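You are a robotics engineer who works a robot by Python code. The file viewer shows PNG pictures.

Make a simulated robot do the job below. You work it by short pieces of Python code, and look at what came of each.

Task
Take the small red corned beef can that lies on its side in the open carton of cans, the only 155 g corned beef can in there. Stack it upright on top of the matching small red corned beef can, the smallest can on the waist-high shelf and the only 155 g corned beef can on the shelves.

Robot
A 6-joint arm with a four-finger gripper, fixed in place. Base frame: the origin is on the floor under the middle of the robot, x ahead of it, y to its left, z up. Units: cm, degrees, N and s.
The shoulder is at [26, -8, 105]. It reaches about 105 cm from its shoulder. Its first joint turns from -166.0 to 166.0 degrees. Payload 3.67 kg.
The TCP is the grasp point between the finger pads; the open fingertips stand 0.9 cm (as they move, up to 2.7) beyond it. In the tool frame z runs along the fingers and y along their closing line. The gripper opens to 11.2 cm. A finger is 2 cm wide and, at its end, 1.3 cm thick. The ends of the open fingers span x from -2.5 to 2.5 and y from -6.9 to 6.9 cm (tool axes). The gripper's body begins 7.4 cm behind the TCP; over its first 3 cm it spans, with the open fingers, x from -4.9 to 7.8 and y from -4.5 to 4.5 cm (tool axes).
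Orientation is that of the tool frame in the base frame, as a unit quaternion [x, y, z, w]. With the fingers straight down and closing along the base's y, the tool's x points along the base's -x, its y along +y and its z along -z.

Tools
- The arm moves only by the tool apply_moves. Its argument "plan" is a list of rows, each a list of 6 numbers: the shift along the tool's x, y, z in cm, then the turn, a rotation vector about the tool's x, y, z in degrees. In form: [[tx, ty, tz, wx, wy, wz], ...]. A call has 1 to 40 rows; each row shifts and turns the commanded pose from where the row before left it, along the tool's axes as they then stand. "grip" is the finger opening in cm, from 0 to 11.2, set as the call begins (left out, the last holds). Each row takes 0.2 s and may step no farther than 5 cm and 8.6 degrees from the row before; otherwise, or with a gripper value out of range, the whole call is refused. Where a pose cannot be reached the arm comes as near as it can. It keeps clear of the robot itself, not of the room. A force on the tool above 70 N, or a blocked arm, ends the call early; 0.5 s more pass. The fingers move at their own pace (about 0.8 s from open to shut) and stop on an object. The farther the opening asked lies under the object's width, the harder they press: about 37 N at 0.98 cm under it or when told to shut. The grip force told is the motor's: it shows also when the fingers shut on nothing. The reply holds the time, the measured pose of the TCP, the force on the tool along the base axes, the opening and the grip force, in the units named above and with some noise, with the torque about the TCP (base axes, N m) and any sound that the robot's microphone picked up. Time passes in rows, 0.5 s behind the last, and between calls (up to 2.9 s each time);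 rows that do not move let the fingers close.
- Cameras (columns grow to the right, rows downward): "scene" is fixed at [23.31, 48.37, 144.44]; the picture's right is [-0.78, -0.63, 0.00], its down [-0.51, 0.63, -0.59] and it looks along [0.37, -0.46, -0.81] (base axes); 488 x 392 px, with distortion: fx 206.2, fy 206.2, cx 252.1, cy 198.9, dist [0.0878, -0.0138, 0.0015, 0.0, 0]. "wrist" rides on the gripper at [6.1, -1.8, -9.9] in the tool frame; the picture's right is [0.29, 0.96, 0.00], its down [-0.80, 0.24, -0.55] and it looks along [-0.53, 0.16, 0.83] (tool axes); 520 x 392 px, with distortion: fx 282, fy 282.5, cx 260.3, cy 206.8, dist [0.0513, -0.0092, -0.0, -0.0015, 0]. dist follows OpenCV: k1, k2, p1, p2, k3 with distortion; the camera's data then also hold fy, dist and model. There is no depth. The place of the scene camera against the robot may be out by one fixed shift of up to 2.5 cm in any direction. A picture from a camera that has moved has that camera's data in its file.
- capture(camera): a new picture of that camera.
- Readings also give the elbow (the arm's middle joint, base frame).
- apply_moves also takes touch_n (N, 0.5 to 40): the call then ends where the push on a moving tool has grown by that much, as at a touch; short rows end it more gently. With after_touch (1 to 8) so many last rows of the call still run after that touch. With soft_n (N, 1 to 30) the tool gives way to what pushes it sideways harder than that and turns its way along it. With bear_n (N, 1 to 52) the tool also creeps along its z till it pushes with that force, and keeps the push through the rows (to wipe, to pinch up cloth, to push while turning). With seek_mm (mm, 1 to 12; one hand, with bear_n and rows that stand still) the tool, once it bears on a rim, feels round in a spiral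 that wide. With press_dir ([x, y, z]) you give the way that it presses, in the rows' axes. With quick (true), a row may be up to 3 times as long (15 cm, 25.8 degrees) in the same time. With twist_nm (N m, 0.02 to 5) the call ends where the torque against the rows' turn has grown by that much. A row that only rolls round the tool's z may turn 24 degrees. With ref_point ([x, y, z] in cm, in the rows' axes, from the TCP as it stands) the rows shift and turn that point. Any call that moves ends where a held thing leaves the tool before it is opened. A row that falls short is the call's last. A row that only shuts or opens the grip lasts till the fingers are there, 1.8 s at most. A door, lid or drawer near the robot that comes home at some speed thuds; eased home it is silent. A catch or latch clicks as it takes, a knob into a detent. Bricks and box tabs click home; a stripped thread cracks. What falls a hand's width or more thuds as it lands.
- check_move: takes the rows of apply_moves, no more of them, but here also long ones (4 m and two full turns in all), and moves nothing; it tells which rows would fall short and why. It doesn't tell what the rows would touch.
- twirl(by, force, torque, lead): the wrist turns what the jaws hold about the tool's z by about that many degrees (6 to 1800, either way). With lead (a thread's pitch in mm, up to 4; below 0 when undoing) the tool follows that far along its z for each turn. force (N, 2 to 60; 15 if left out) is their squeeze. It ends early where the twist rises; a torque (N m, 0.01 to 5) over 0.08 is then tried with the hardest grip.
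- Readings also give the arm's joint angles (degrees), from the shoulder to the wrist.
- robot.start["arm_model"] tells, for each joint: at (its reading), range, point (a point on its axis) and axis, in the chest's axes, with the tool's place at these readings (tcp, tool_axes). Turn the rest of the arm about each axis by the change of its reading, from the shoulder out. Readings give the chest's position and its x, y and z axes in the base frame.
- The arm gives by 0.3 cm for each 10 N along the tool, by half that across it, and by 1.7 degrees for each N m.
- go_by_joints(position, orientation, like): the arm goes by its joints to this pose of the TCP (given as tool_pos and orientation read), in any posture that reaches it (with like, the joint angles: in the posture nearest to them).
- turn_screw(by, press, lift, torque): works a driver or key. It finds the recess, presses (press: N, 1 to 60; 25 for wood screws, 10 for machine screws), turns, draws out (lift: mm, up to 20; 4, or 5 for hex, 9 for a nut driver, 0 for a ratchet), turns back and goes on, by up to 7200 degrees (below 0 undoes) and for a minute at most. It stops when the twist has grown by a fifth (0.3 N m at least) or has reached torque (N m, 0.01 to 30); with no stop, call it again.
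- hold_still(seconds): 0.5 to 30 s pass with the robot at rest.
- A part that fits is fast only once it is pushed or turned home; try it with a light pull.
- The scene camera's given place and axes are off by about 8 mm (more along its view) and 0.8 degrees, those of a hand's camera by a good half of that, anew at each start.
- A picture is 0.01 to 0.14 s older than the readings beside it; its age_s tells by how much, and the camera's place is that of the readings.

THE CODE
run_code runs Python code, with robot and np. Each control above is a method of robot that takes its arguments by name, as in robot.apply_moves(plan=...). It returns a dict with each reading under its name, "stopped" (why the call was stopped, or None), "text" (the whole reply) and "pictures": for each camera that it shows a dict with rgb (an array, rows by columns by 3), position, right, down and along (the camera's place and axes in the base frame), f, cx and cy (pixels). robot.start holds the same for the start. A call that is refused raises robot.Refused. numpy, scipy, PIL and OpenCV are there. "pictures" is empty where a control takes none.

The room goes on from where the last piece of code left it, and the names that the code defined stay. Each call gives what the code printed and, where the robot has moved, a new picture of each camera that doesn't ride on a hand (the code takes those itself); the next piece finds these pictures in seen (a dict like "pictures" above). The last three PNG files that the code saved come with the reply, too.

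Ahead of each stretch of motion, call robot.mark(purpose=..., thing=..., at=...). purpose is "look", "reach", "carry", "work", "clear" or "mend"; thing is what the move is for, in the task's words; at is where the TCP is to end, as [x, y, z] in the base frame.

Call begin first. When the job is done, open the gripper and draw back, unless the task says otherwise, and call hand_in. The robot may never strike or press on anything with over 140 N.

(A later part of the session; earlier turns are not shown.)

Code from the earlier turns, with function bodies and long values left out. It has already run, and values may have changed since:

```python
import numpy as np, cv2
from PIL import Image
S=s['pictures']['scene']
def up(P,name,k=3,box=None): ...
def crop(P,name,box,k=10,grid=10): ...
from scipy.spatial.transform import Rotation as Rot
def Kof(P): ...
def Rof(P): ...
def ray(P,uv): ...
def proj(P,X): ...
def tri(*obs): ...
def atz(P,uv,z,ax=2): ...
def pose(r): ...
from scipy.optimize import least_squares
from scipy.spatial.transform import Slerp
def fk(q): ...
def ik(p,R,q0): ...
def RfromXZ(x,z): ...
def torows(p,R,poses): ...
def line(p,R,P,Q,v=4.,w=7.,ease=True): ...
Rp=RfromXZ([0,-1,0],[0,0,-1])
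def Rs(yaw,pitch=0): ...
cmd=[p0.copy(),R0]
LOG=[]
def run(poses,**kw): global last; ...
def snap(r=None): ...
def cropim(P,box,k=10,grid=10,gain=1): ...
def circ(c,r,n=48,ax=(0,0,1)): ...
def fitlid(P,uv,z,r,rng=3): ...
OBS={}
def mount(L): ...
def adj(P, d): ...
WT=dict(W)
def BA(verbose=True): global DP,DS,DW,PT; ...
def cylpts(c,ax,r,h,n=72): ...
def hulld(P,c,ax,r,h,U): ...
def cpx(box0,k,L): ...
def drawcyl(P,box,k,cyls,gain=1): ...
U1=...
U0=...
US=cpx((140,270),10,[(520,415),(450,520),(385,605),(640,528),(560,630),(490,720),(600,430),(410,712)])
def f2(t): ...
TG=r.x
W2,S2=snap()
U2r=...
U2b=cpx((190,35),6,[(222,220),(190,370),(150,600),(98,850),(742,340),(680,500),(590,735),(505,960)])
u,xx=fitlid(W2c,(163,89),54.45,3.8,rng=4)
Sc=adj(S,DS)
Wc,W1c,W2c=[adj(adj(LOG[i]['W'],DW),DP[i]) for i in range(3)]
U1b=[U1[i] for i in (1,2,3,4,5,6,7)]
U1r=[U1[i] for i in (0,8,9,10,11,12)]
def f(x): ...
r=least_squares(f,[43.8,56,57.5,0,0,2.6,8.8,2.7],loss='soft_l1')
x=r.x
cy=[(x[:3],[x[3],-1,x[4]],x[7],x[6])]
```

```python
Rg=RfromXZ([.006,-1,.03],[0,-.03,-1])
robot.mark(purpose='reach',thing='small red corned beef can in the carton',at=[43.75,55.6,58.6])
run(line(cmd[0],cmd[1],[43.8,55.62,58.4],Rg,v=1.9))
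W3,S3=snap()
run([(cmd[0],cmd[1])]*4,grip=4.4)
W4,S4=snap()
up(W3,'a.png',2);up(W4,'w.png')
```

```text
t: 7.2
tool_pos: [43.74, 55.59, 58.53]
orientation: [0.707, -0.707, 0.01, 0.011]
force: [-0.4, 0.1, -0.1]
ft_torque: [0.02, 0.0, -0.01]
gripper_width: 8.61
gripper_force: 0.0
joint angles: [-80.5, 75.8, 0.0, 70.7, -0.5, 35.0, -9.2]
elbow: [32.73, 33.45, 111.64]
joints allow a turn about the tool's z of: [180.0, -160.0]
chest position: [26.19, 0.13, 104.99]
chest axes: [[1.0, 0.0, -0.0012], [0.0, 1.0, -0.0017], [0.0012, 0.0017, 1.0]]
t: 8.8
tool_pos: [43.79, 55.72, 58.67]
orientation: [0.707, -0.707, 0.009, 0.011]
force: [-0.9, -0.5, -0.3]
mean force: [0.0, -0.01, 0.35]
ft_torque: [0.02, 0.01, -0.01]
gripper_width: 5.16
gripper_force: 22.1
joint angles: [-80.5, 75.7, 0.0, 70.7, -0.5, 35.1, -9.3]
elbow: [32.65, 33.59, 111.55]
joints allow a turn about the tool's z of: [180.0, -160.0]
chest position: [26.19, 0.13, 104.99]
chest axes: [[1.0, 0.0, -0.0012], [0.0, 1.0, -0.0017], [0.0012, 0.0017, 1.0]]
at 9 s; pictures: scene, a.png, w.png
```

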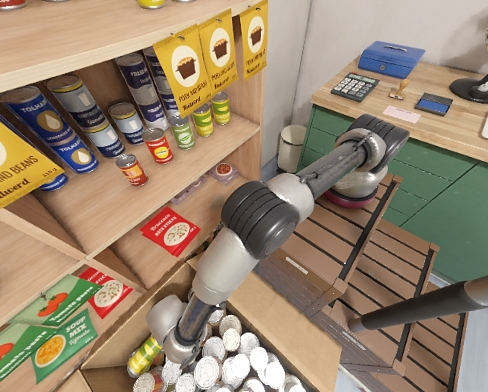

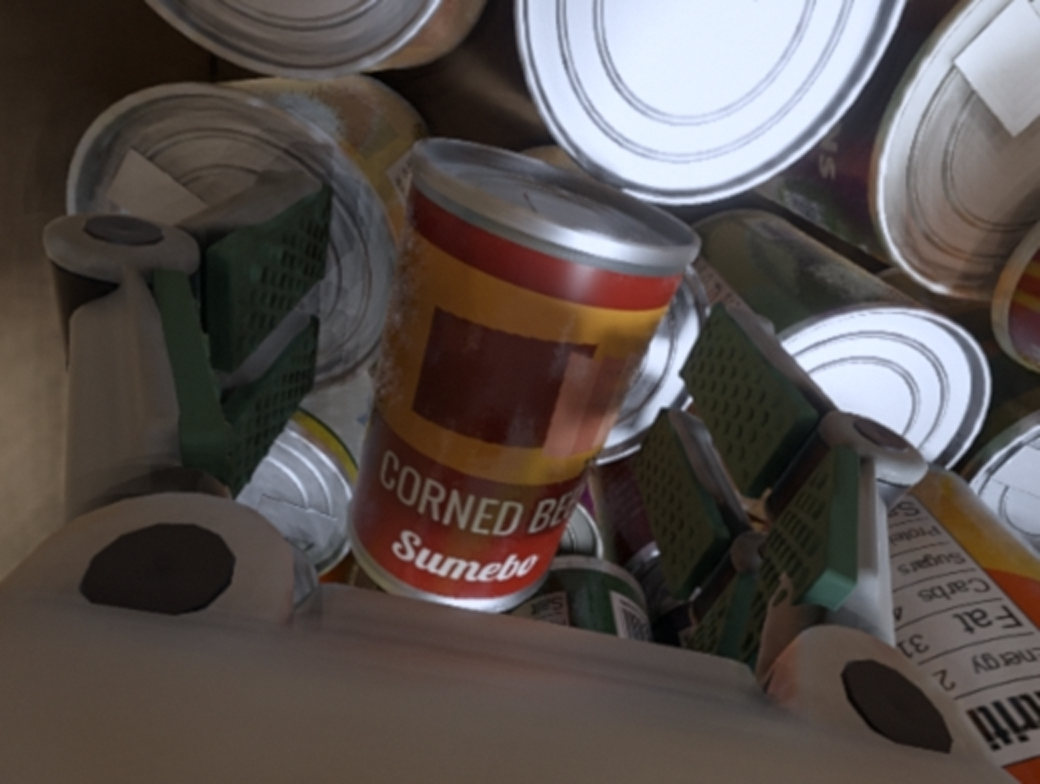

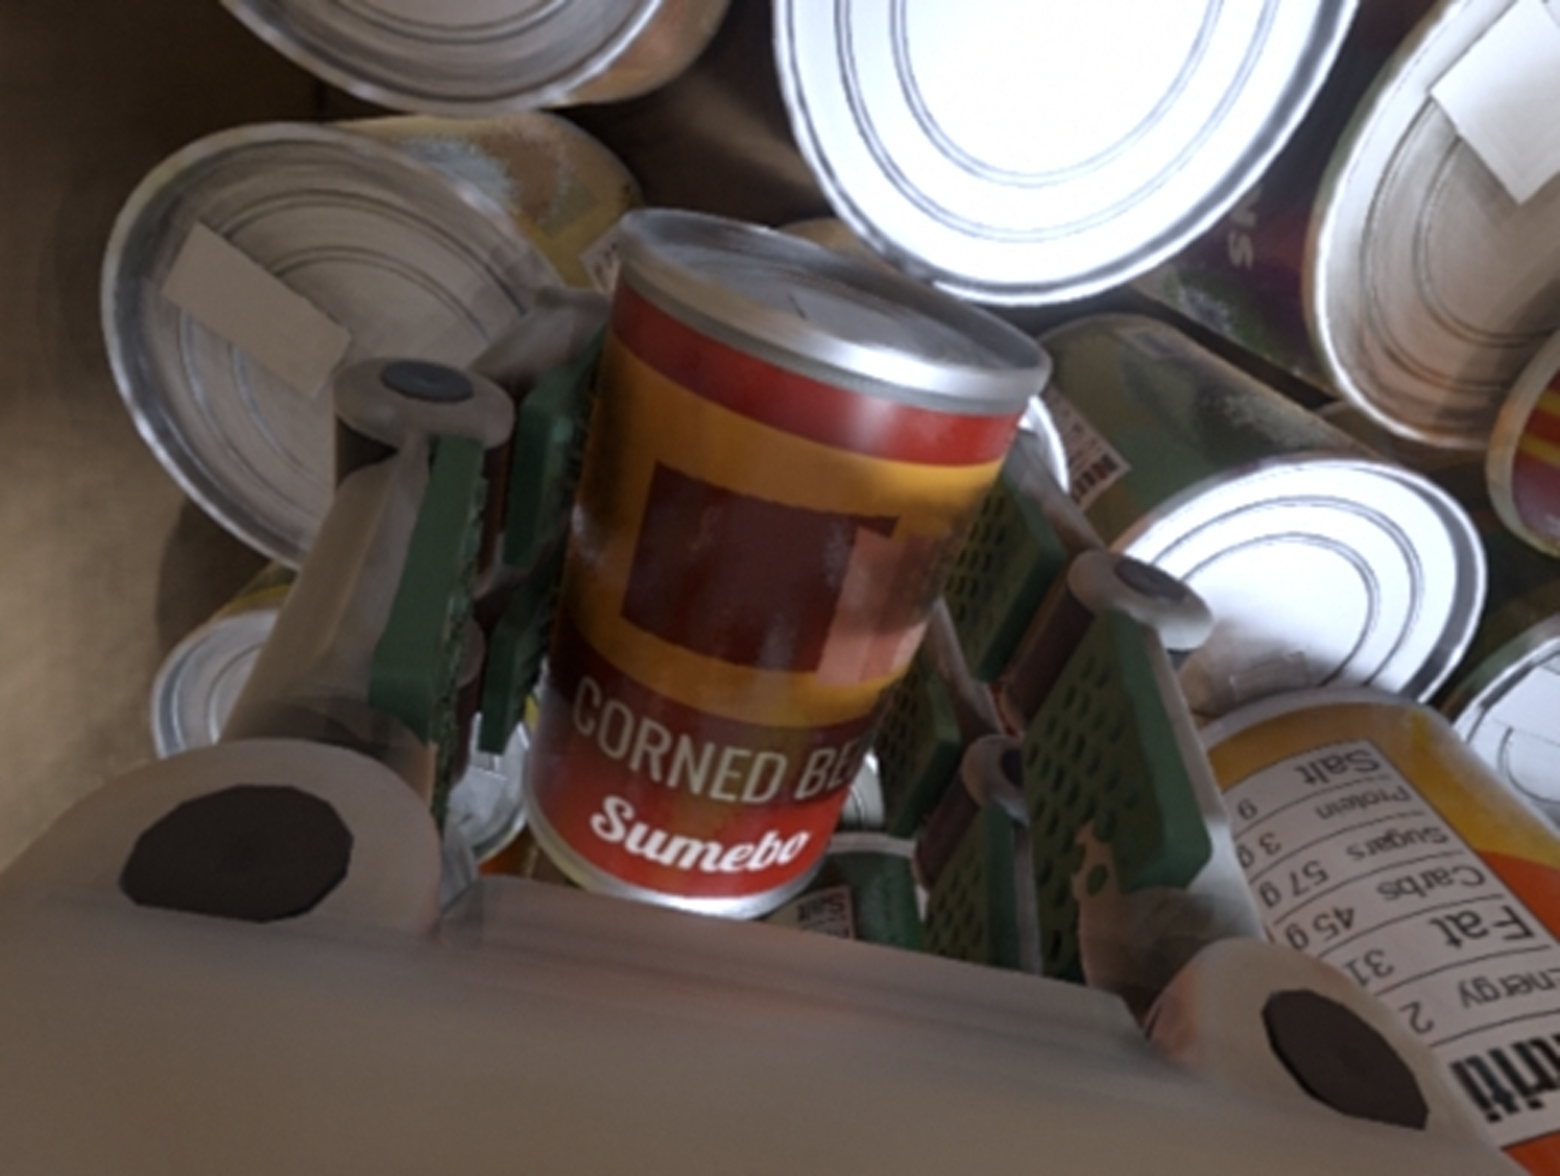

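```python
WTc=adj(WT,DW)
def camat(p,R):
    Q=dict(WTc);Q['position']=p+R.apply(WTc['position']);Q['right'],Q['down'],Q['along']=R.apply(Rof(WTc));return Q
from scipy.interpolate import CubicSpline
from scipy.spatial.transform import RotationSpline
def bez(P,t):
    P=[np.array(a,float) for a in P]
    while len(P)>1:P=[a*(1-t)+b*t for a,b in zip(P,P[1:])]
    return P[0]
def smooth(t,a,b): s=np.clip((t-a)/(b-a),0,1);return s*s*(3-2*s)
Rend=Rs(5)
ctrl=[cmd[0],[43.8,55.6,84],[44,54,94],[50,38,104],[58,34.6,106],[66,35.3,106]]
sl=Slerp([0,1],Rot.concatenate([cmd[1],Rend]))
pathf=lambda t:(bez(ctrl,t),sl(smooth(t,.17,.92)))
qq=np.array(last['joint angles']);top=TG+[0,0,4.4]
for t in np.linspace(0,1,26):
    P,Q=pathf(t);qq,e=ik(P,Q,qq);C=camat(P,Q);d=(top-C['position'])@C['along']
    print(round(t,2),P.round(1),Q.apply([0,0,1]).round(2),qq.round(0),fk(qq)[2][5].round(0),'top',proj(C,top)[0].round(0),'bot',proj(C,TG-[0,0,4.4])[0].round(0),round(d))
```

```text
0.0 [43.8 55.6 58.4] [-0.   -0.03 -1.  ] [-80.  76.   0.  70.  -0.  35. -10.] [44. 56. 82.] top [475. 227.] bot [530. 276.] -39
0.04 [43.8 55.6 63.3] [-0.   -0.03 -1.  ] [-80.  71.   0.  74.  -0.  37. -10.] [44. 56. 87.] top [503. 251.] bot [576. 316.] -34
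0.08 [43.8 55.5 67.7] [-0.   -0.03 -1.  ] [-80.  66.   0.  77.  -0.  39. -10.] [44. 56. 91.] top [535. 278.] bot [633. 364.] -31
0.12 [43.9 55.2 71.8] [-0.   -0.03 -1.  ] [-80.  61.   0.  79.  -0.  41. -10.] [44. 56. 95.] top [575. 310.] bot [704. 424.] -27
0.16 [44.1 54.8 75.5] [-0.   -0.03 -1.  ] [-80.  57.   0.  81.  -0.  43. -10.] [44. 56. 99.] top [623. 346.] bot [787. 494.] -24
0.2 [44.3 54.2 78.8] [ 0.01 -0.04 -1.  ] [-80.  54.   0.  83.  -1.  45. -10.] [ 44.  55. 102.] top [683. 394.] bot [835. 555.] -20
0.24 [44.5 53.5 81.9] [ 0.03 -0.06 -1.  ] [-80.  50.   0.  84.  -3.  48. -10.] [ 44.  55. 106.] top [760. 479.] bot [212. 177.] -17
0.28 [44.9 52.6 84.8] [ 0.08 -0.09 -0.99] [-81.  48.   0.  85.  -7.  52.  -9.] [ 43.  55. 108.] top [815. 587.] bot [-22333. -18737.] -13
0.32 [45.4 51.6 87.4] [ 0.14 -0.14 -0.98] [-82.  46.   0.  86. -11.  55.  -9.] [ 42.  55. 111.] top [23.  9.] bot [-4.65372411e+08 -4.71919228e+08] -9
0.36 [46.  50.4 89.8] [ 0.22 -0.19 -0.96] [-83.  44.   0.  88. -16.  59. -10.] [ 41.  55. 112.] top [-66037. -70728.] bot [71349. 87835.] -4
0.4 [46.6 49.2 92. ] [ 0.31 -0.23 -0.92] [-84.  42.   0.  90. -22.  62. -10.] [ 39.  55. 114.] top [1.27279388e+08 1.69824169e+08] bot [345. 343.] 1
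0.44 [47.4 47.8 94. ] [ 0.42 -0.27 -0.87] [-85.  40.   0.  92. -29.  65. -11.] [ 38.  54. 115.] top [5530. 9006.] bot [ -59. -379.] 6
0.48 [48.2 46.4 95.8] [ 0.52 -0.3  -0.8 ] [-86.  39.   0.  96. -36.  68. -12.] [ 36.  53. 115.] top [ -16. -364.] bot [  62. -245.] 11
0.52 [49.2 45.  97.5] [ 0.63 -0.31 -0.71] [-87.  37.   0. 100. -43.  70. -12.] [ 34.  52. 114.] top [  55. -337.] bot [ 143. -130.] 16
0.56 [50.3 43.5 99. ] [ 0.73 -0.3  -0.62] [-87.  36.   0. 105. -51.  72. -13.] [ 33.  51. 114.] top [ 144. -197.] bot [191. -48.] 21
0.6 [ 51.4  42.1 100.4] [ 0.81 -0.27 -0.51] [-87.  34.   0. 111. -60.  73. -13.] [ 32.  49. 113.] top [195. -98.] bot [219.  14.] 25
0.64 [ 52.6  40.8 101.6] [ 0.88 -0.23 -0.41] [-87.  33.   0. 116. -68.  75. -12.] [ 32.  46. 111.] top [225. -28.] bot [235.  62.] 28
0.68 [ 53.9  39.6 102.6] [ 0.93 -0.18 -0.31] [-85.  32.   0. 122. -77.  76. -12.] [ 32.  44. 110.] top [241.  23.] bot [243. 102.] 30
0.72 [ 55.3  38.4 103.5] [ 0.97 -0.11 -0.22] [-83.  31.   0. 127. -85.  78. -12.] [ 32.  41. 109.] top [250.  63.] bot [246. 134.] 31
0.76 [ 56.7  37.5 104.2] [ 0.99 -0.05 -0.14] [-81.  30.   0. 131. -93.  80. -11.] [ 33.  39. 108.] top [253.  94.] bot [244. 161.] 32
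0.8 [ 58.2  36.7 104.8] [ 1.    0.   -0.08] [ -77.   30.    0.  134. -101.   82.  -11.] [ 35.  37. 107.] top [253. 118.] bot [240. 183.] 32
0.84 [ 59.7  36.  105.3] [ 1.    0.05 -0.04] [ -74.   30.    0.  136. -108.   83.  -12.] [ 36.  35. 106.] top [250. 136.] bot [235. 200.] 31
0.88 [ 61.2  35.6 105.6] [ 1.    0.08 -0.01] [ -71.   29.    0.  137. -113.   84.  -12.] [ 38.  34. 106.] top [247. 149.] bot [229. 214.] 30
0.92 [ 62.8  35.3 105.8] [1.   0.09 0.  ] [ -68.   30.    0.  137. -116.   84.  -12.] [ 39.  33. 106.] top [242. 158.] bot [224. 224.] 29
0.96 [ 64.4  35.2 106. ] [1.   0.09 0.  ] [ -66.   30.    0.  136. -118.   83.  -13.] [ 41.  33. 106.] top [239. 165.] bot [220. 233.] 28
1.0 [ 66.   35.3 106. ] [1.   0.09 0.  ] [ -64.   30.    0.  135. -120.   82.  -13.] [ 42.  33. 106.] top [237. 173.] bot [218. 242.] 26
at 9 s; pictures: none, as the robot has not moved
```

```python
Rend=Rs(14)
ctrl=[cmd[0].copy(),[43.8,55.6,86],[44,54,94],[52,37,103],[61,32,106],[70,34.2,106.3]]
sl=Slerp([0,1],Rot.concatenate([cmd[1],Rend]))
pathf=lambda t:(bez(ctrl,t),sl(smooth(t,.17,.95)))
qq=np.array(last['joint angles'])
for t in np.linspace(0,1,51):
    P,Q=pathf(t);qq,e=ik(P,Q,qq);C=camat(P,Q);d=(top-C['position'])@C['along']
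    if t>.6: print(round(t,2),P.round(1),Q.apply([0,0,1]).round(2),qq.round(0),fk(qq)[2][5].round(0),'top',proj(C,top)[0].round(0),'bot',proj(C,TG-[0,0,4.4])[0].round(0),round(d))
def sample(fn,t0,t1,v=3.2,w=6.5):
    ts=np.linspace(t0,t1,300);ps=[fn(t) for t in ts]
    c=np.r_[0,np.cumsum([max(np.linalg.norm(b[0]-a[0])/v,np.degrees((a[1].inv()*b[1]).magnitude())/w) for a,b in zip(ps,ps[1:])])]
    n=int(np.ceil(c[-1]));wt=np.r_[.35,.7,np.ones(max(n-2,0)),.7,.35];s=np.cumsum(wt)/wt.sum()*c[-1]
    return [fn(t) for t in np.interp(s,c,ts)]
poses=sample(pathf,0,.72);print(len(poses),robot.check_move(plan=torows(cmd[0],cmd[1],poses))['text'])
```

```text
0.62 [ 53.9  40.3 100.8] [ 0.85 -0.17 -0.5 ] [-84.  30.   0. 119. -69.  67.  -9.] [ 34.  44. 113.] top [219. -68.] bot [239.  37.] 25
0.64 [ 54.6  39.6 101.4] [ 0.88 -0.15 -0.45] [-83.  30.   0. 122. -74.  68.  -8.] [ 34.  43. 112.] top [232. -34.] bot [246.  61.] 26
0.66 [ 55.4  38.9 101.9] [ 0.91 -0.12 -0.4 ] [-82.  29.   0. 125. -79.  69.  -8.] [ 34.  42. 111.] top [242.  -5.] bot [251.  83.] 27
0.68 [ 56.2  38.2 102.4] [ 0.93 -0.09 -0.35] [-81.  28.   0. 128. -85.  70.  -7.] [ 34.  40. 111.] top [249.  20.] bot [254. 103.] 28
0.7 [ 57.   37.6 102.9] [ 0.95 -0.05 -0.3 ] [-80.  28.   0. 130. -90.  71.  -7.] [ 34.  39. 110.] top [254.  43.] bot [255. 121.] 28
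0.72 [ 57.8  37.  103.3] [ 0.97 -0.02 -0.26] [-78.  27.   0. 132. -95.  72.  -6.] [ 35.  37. 109.] top [257.  63.] bot [256. 137.] 29
0.74 [ 58.6  36.4 103.7] [ 0.98  0.02 -0.22] [ -76.   27.    0.  134. -100.   74.   -6.] [ 35.  36. 109.] top [259.  81.] bot [255. 152.] 29
0.76 [ 59.4  35.9 104.1] [ 0.98  0.05 -0.18] [ -74.   27.    0.  136. -105.   75.   -6.] [ 36.  35. 108.] top [260.  96.] bot [253. 166.] 29
0.78 [ 60.3  35.4 104.4] [ 0.99  0.08 -0.14] [ -72.   27.    0.  138. -110.   76.   -6.] [ 37.  33. 108.] top [259. 110.] bot [250. 179.] 29
0.8 [ 61.1  35.  104.7] [ 0.99  0.11 -0.11] [ -70.   27.    0.  139. -115.   77.   -6.] [ 38.  32. 107.] top [258. 123.] bot [247. 191.] 29
0.82 [ 62.   34.7 105. ] [ 0.99  0.14 -0.08] [ -67.   27.    0.  140. -119.   78.   -6.] [ 39.  31. 107.] top [256. 134.] bot [243. 201.] 29
0.84 [ 62.9  34.4 105.3] [ 0.98  0.17 -0.06] [ -65.   27.    0.  140. -123.   79.   -7.] [ 40.  30. 107.] top [254. 144.] bot [239. 211.] 29
0.86 [ 63.7  34.1 105.5] [ 0.98  0.19 -0.04] [ -63.   27.    0.  141. -127.   80.   -7.] [ 41.  30. 106.] top [251. 153.] bot [235. 220.] 28
0.88 [ 64.6  34.  105.7] [ 0.98  0.21 -0.02] [ -61.   27.    0.  141. -131.   80.   -8.] [ 42.  29. 106.] top [249. 161.] bot [231. 229.] 28
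0.9 [ 65.5  33.9 105.9] [ 0.97  0.23 -0.01] [ -59.   27.    0.  140. -133.   81.   -8.] [ 42.  29. 106.] top [246. 168.] bot [227. 236.] 27
0.92 [ 66.4  33.8 106. ] [ 0.97  0.24 -0.  ] [ -57.   27.    0.  140. -136.   81.   -9.] [ 43.  28. 106.] top [243. 175.] bot [223. 243.] 26
0.94 [ 67.3  33.8 106.1] [ 0.97  0.24 -0.  ] [ -56.   28.    0.  139. -137.   80.   -9.] [ 44.  28. 106.] top [240. 180.] bot [220. 250.] 26
0.96 [ 68.2  33.9 106.2] [0.97 0.24 0.  ] [ -55.   28.    0.  138. -138.   79.   -9.] [ 45.  28. 106.] top [237. 186.] bot [217. 256.] 25
0.98 [ 69.1  34.  106.3] [0.97 0.24 0.  ] [ -54.   28.    0.  137. -139.   79.   -9.] [ 46.  28. 106.] top [235. 191.] bot [215. 262.] 24
1.0 [ 70.   34.2 106.3] [0.97 0.24 0.  ] [ -53.   29.    0.  136. -140.   78.  -10.] [ 47.  28. 106.] top [234. 197.] bot [213. 269.] 24
26 every row is in reach
at 9 s; pictures: scene
```

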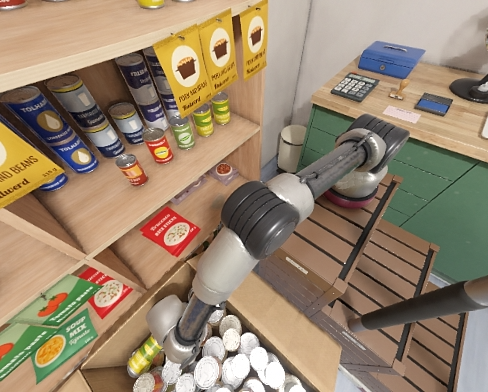

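```python
poses=sample(pathf,0,.68)
robot.mark(purpose='carry',thing='small red corned beef can',at=[float(a) for a in poses[-1][0].round(1)])
run(poses)
W5,S5=snap();W5c=adj(W5,DW)
Image.fromarray(drawcyl(W5c,(0,0,520,392),3,[(TG,[0,0,1],2.7,8.76)])).save('w.png');up(S5,'s.png')
```

```text
t: 14.1
tool_pos: [56.21, 38.16, 102.55]
orientation: [0.804, -0.17, 0.567, -0.065]
force: [0.3, -0.1, -2.0]
ft_torque: [-0.01, 0.0, -0.01]
gripper_width: 5.16
gripper_force: 21.7
joint angles: [-81.5, 27.7, 0.0, 127.6, -84.0, 70.2, -7.7]
elbow: [29.46, 14.88, 140.48]
joints allow a turn about the tool's z of: [180.0, -160.0]
chest position: [26.19, 0.06, 104.99]
chest axes: [[1.0, 0.0, -0.0012], [0.0, 1.0, -0.001], [0.0012, 0.001, 1.0]]
at 14 s; pictures: scene, w.png, s.png
```

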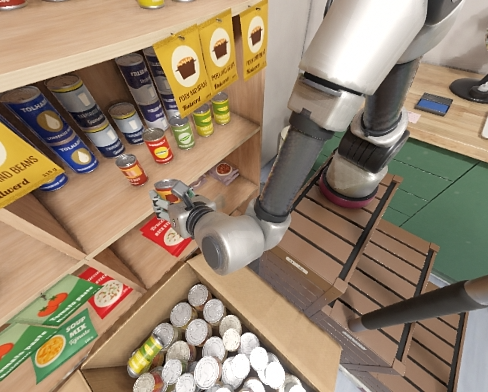

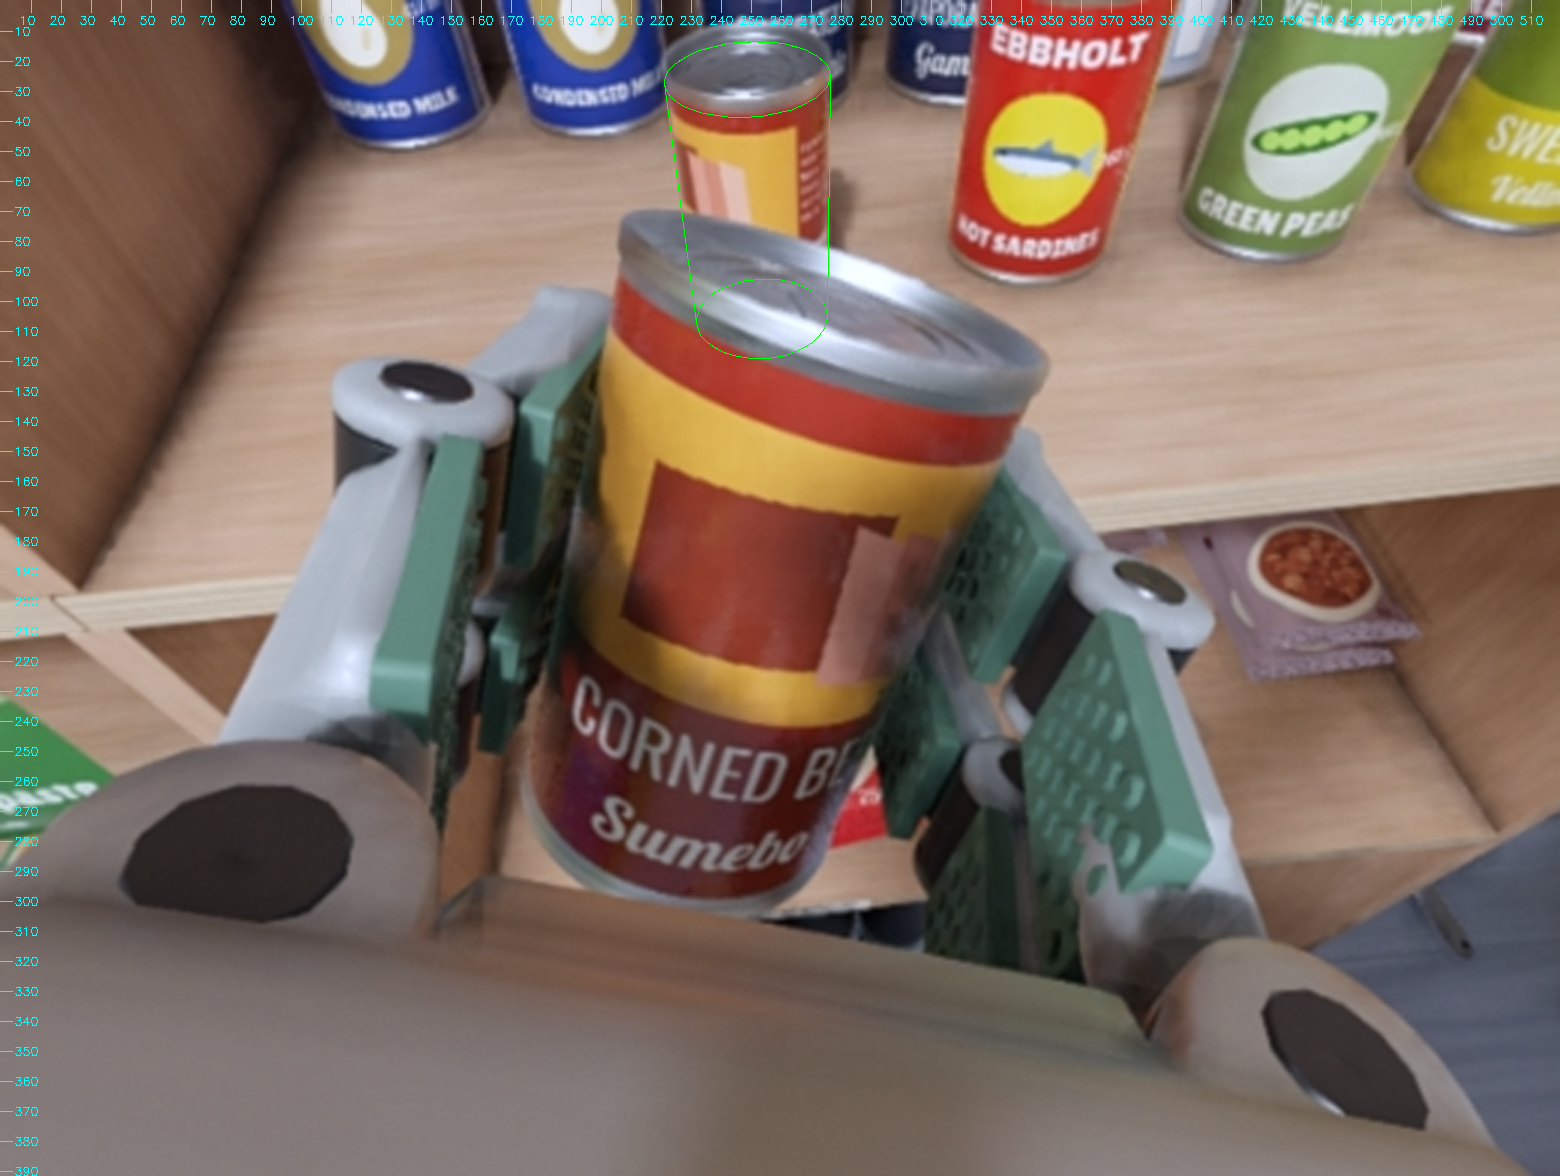

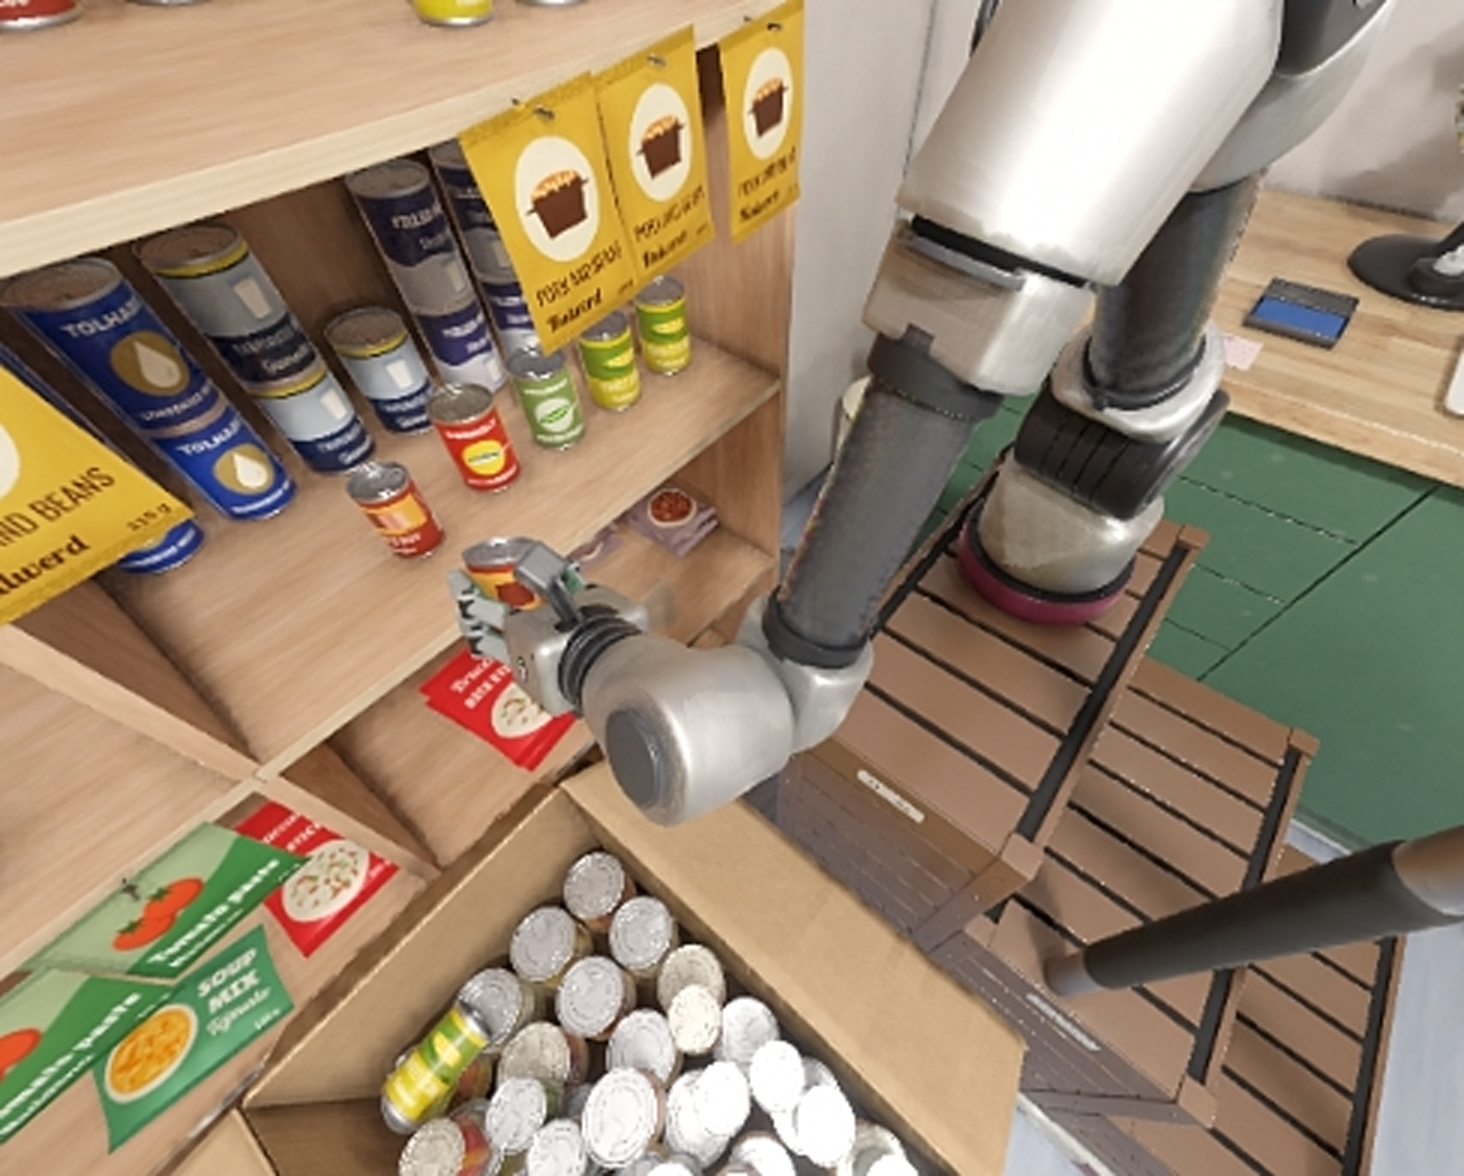

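```python
def avg(cam,n=8):
    Ps=[robot.capture(camera=cam)['pictures'][cam] for _ in range(n)]
    Q=dict(Ps[0]);Q['rgb']=np.mean([P['rgb'] for P in Ps],0).round().astype(np.uint8)
    print(cam,np.std([P['position'] for P in Ps],0).round(3),np.std([P['along'] for P in Ps],0).round(4))
    return Q
W5a=avg('wrist');S5a=avg('scene')
crop(W5a,'a.png',(210,0,400,105),k=8)
crop(S5a,'b.png',(100,110,205,215),k=12)
crop(W5a,'c.png',(160,55,365,315),k=5)
```

```text
wrist [0. 0. 0.] [0. 0. 0.]
scene [0. 0. 0.] [0. 0. 0.]
at 14 s; pictures: a.png, b.png, c.png
```

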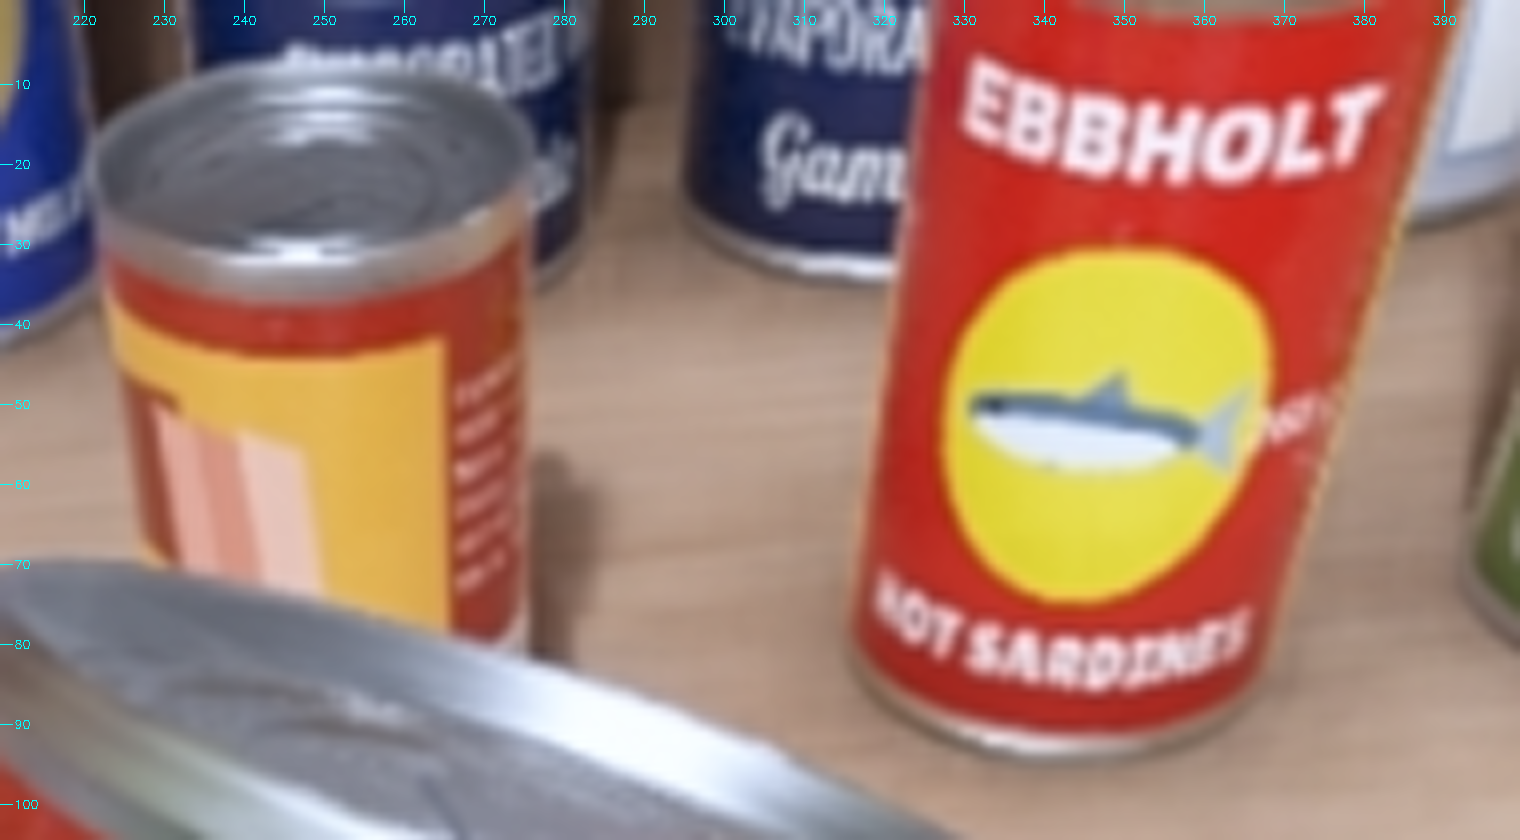

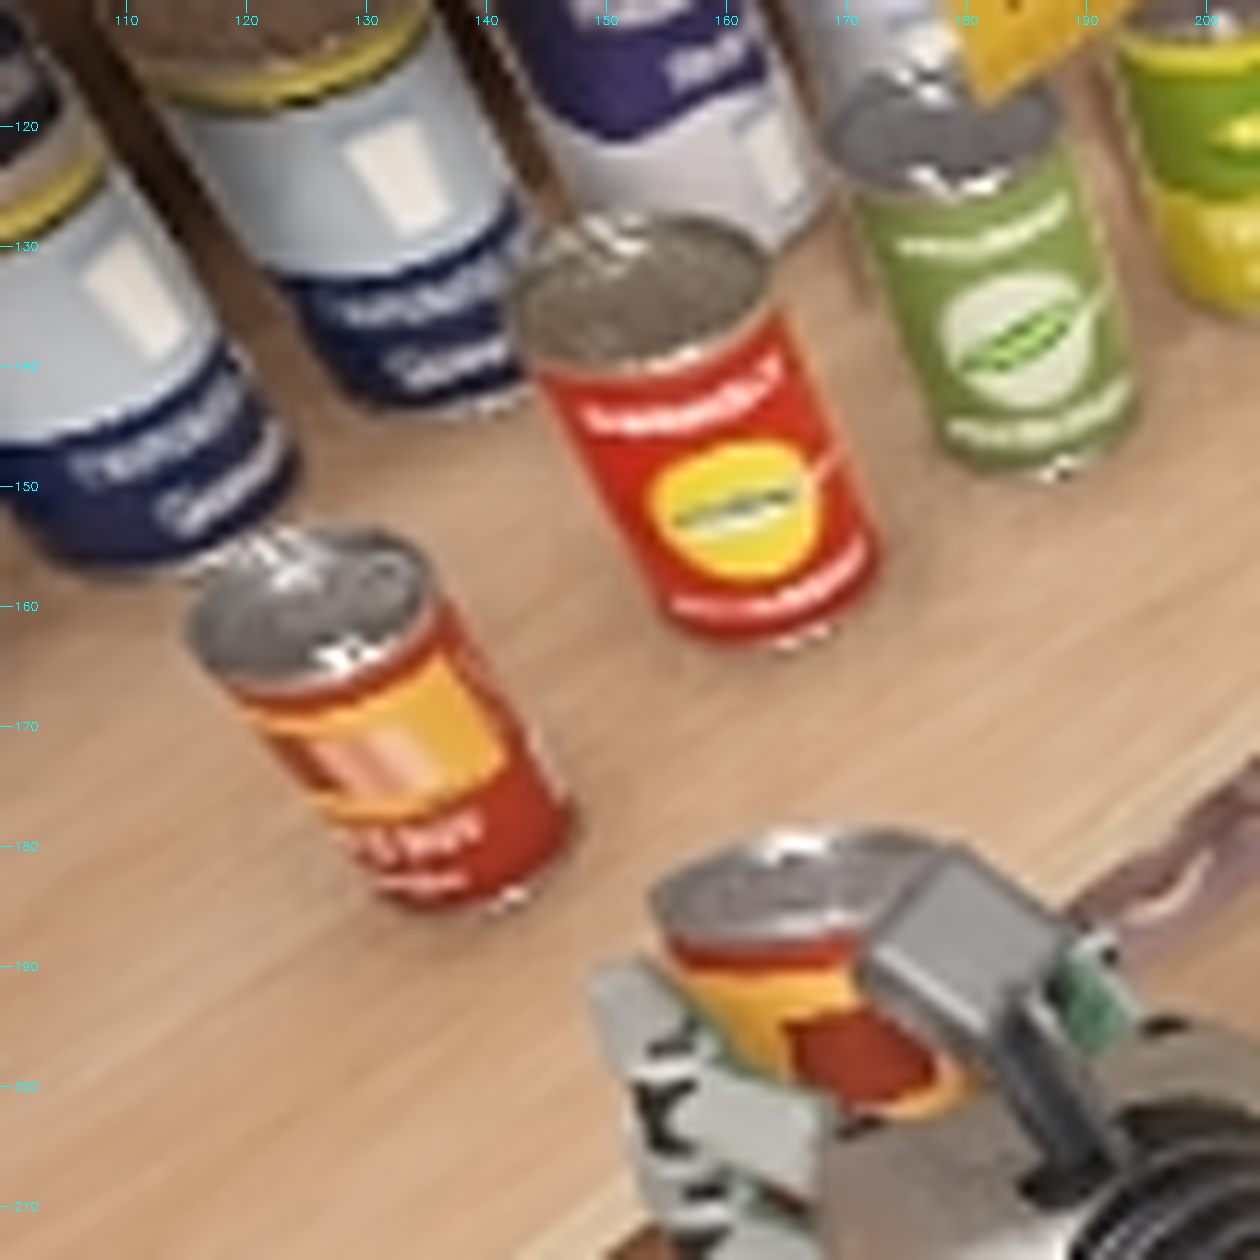

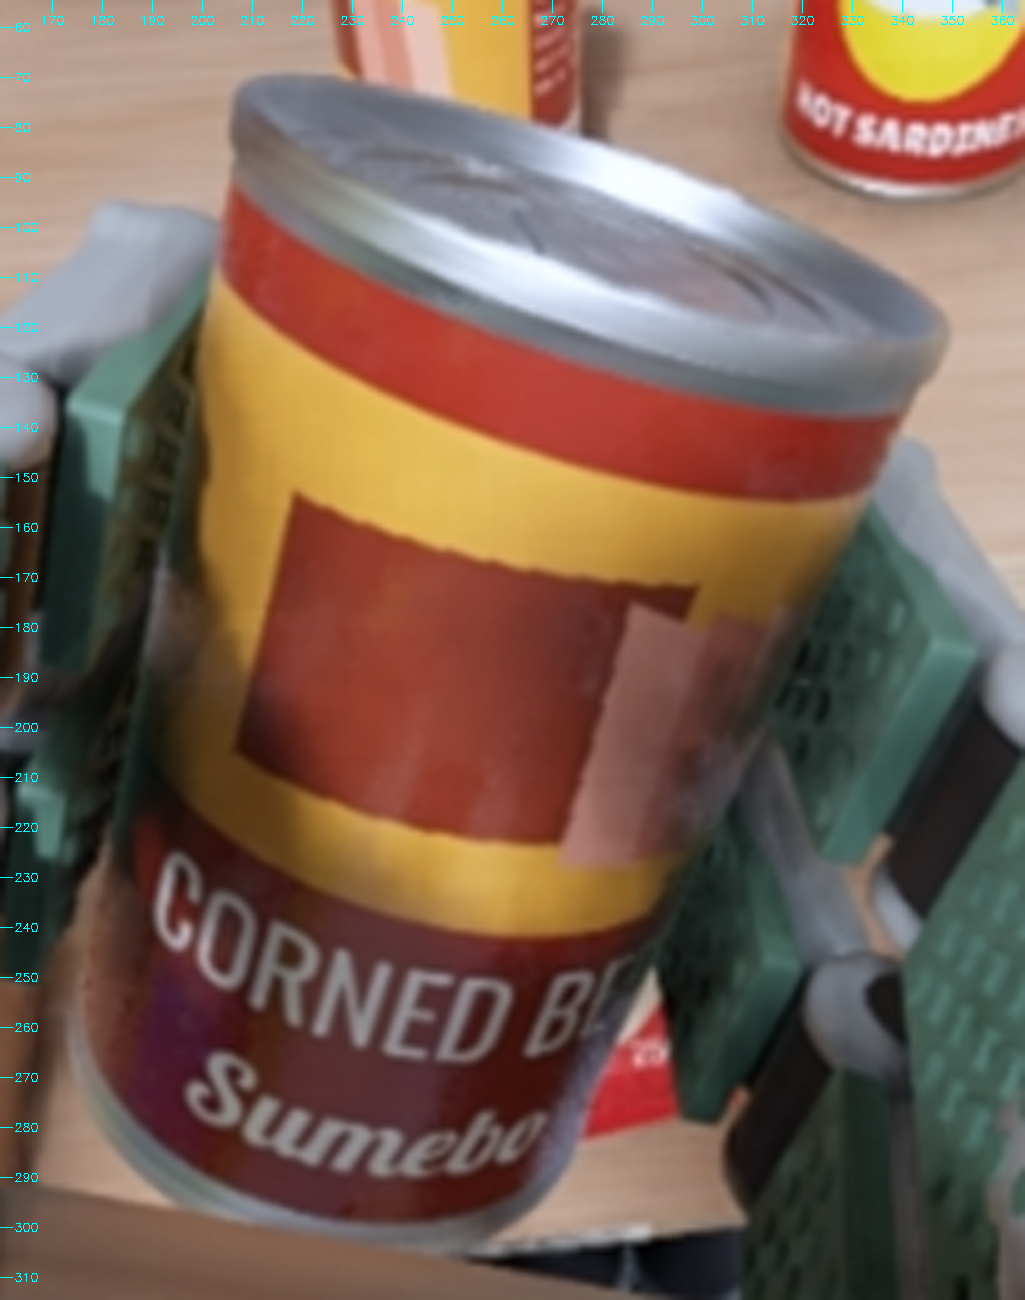

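```python
Image.fromarray(np.hstack([cropim(W5a,(380,150,520,330),5),cropim(W5a,(0,160,90,340),5)])).save('a.png')
crop(S5a,'b.png',(195,110,280,210),k=10)
Image.fromarray(cropim(W3,(160,55,365,315),5,gain=1.6)).save('c.png')
```

```text
at 14 s; pictures: a.png, b.png, c.png
```

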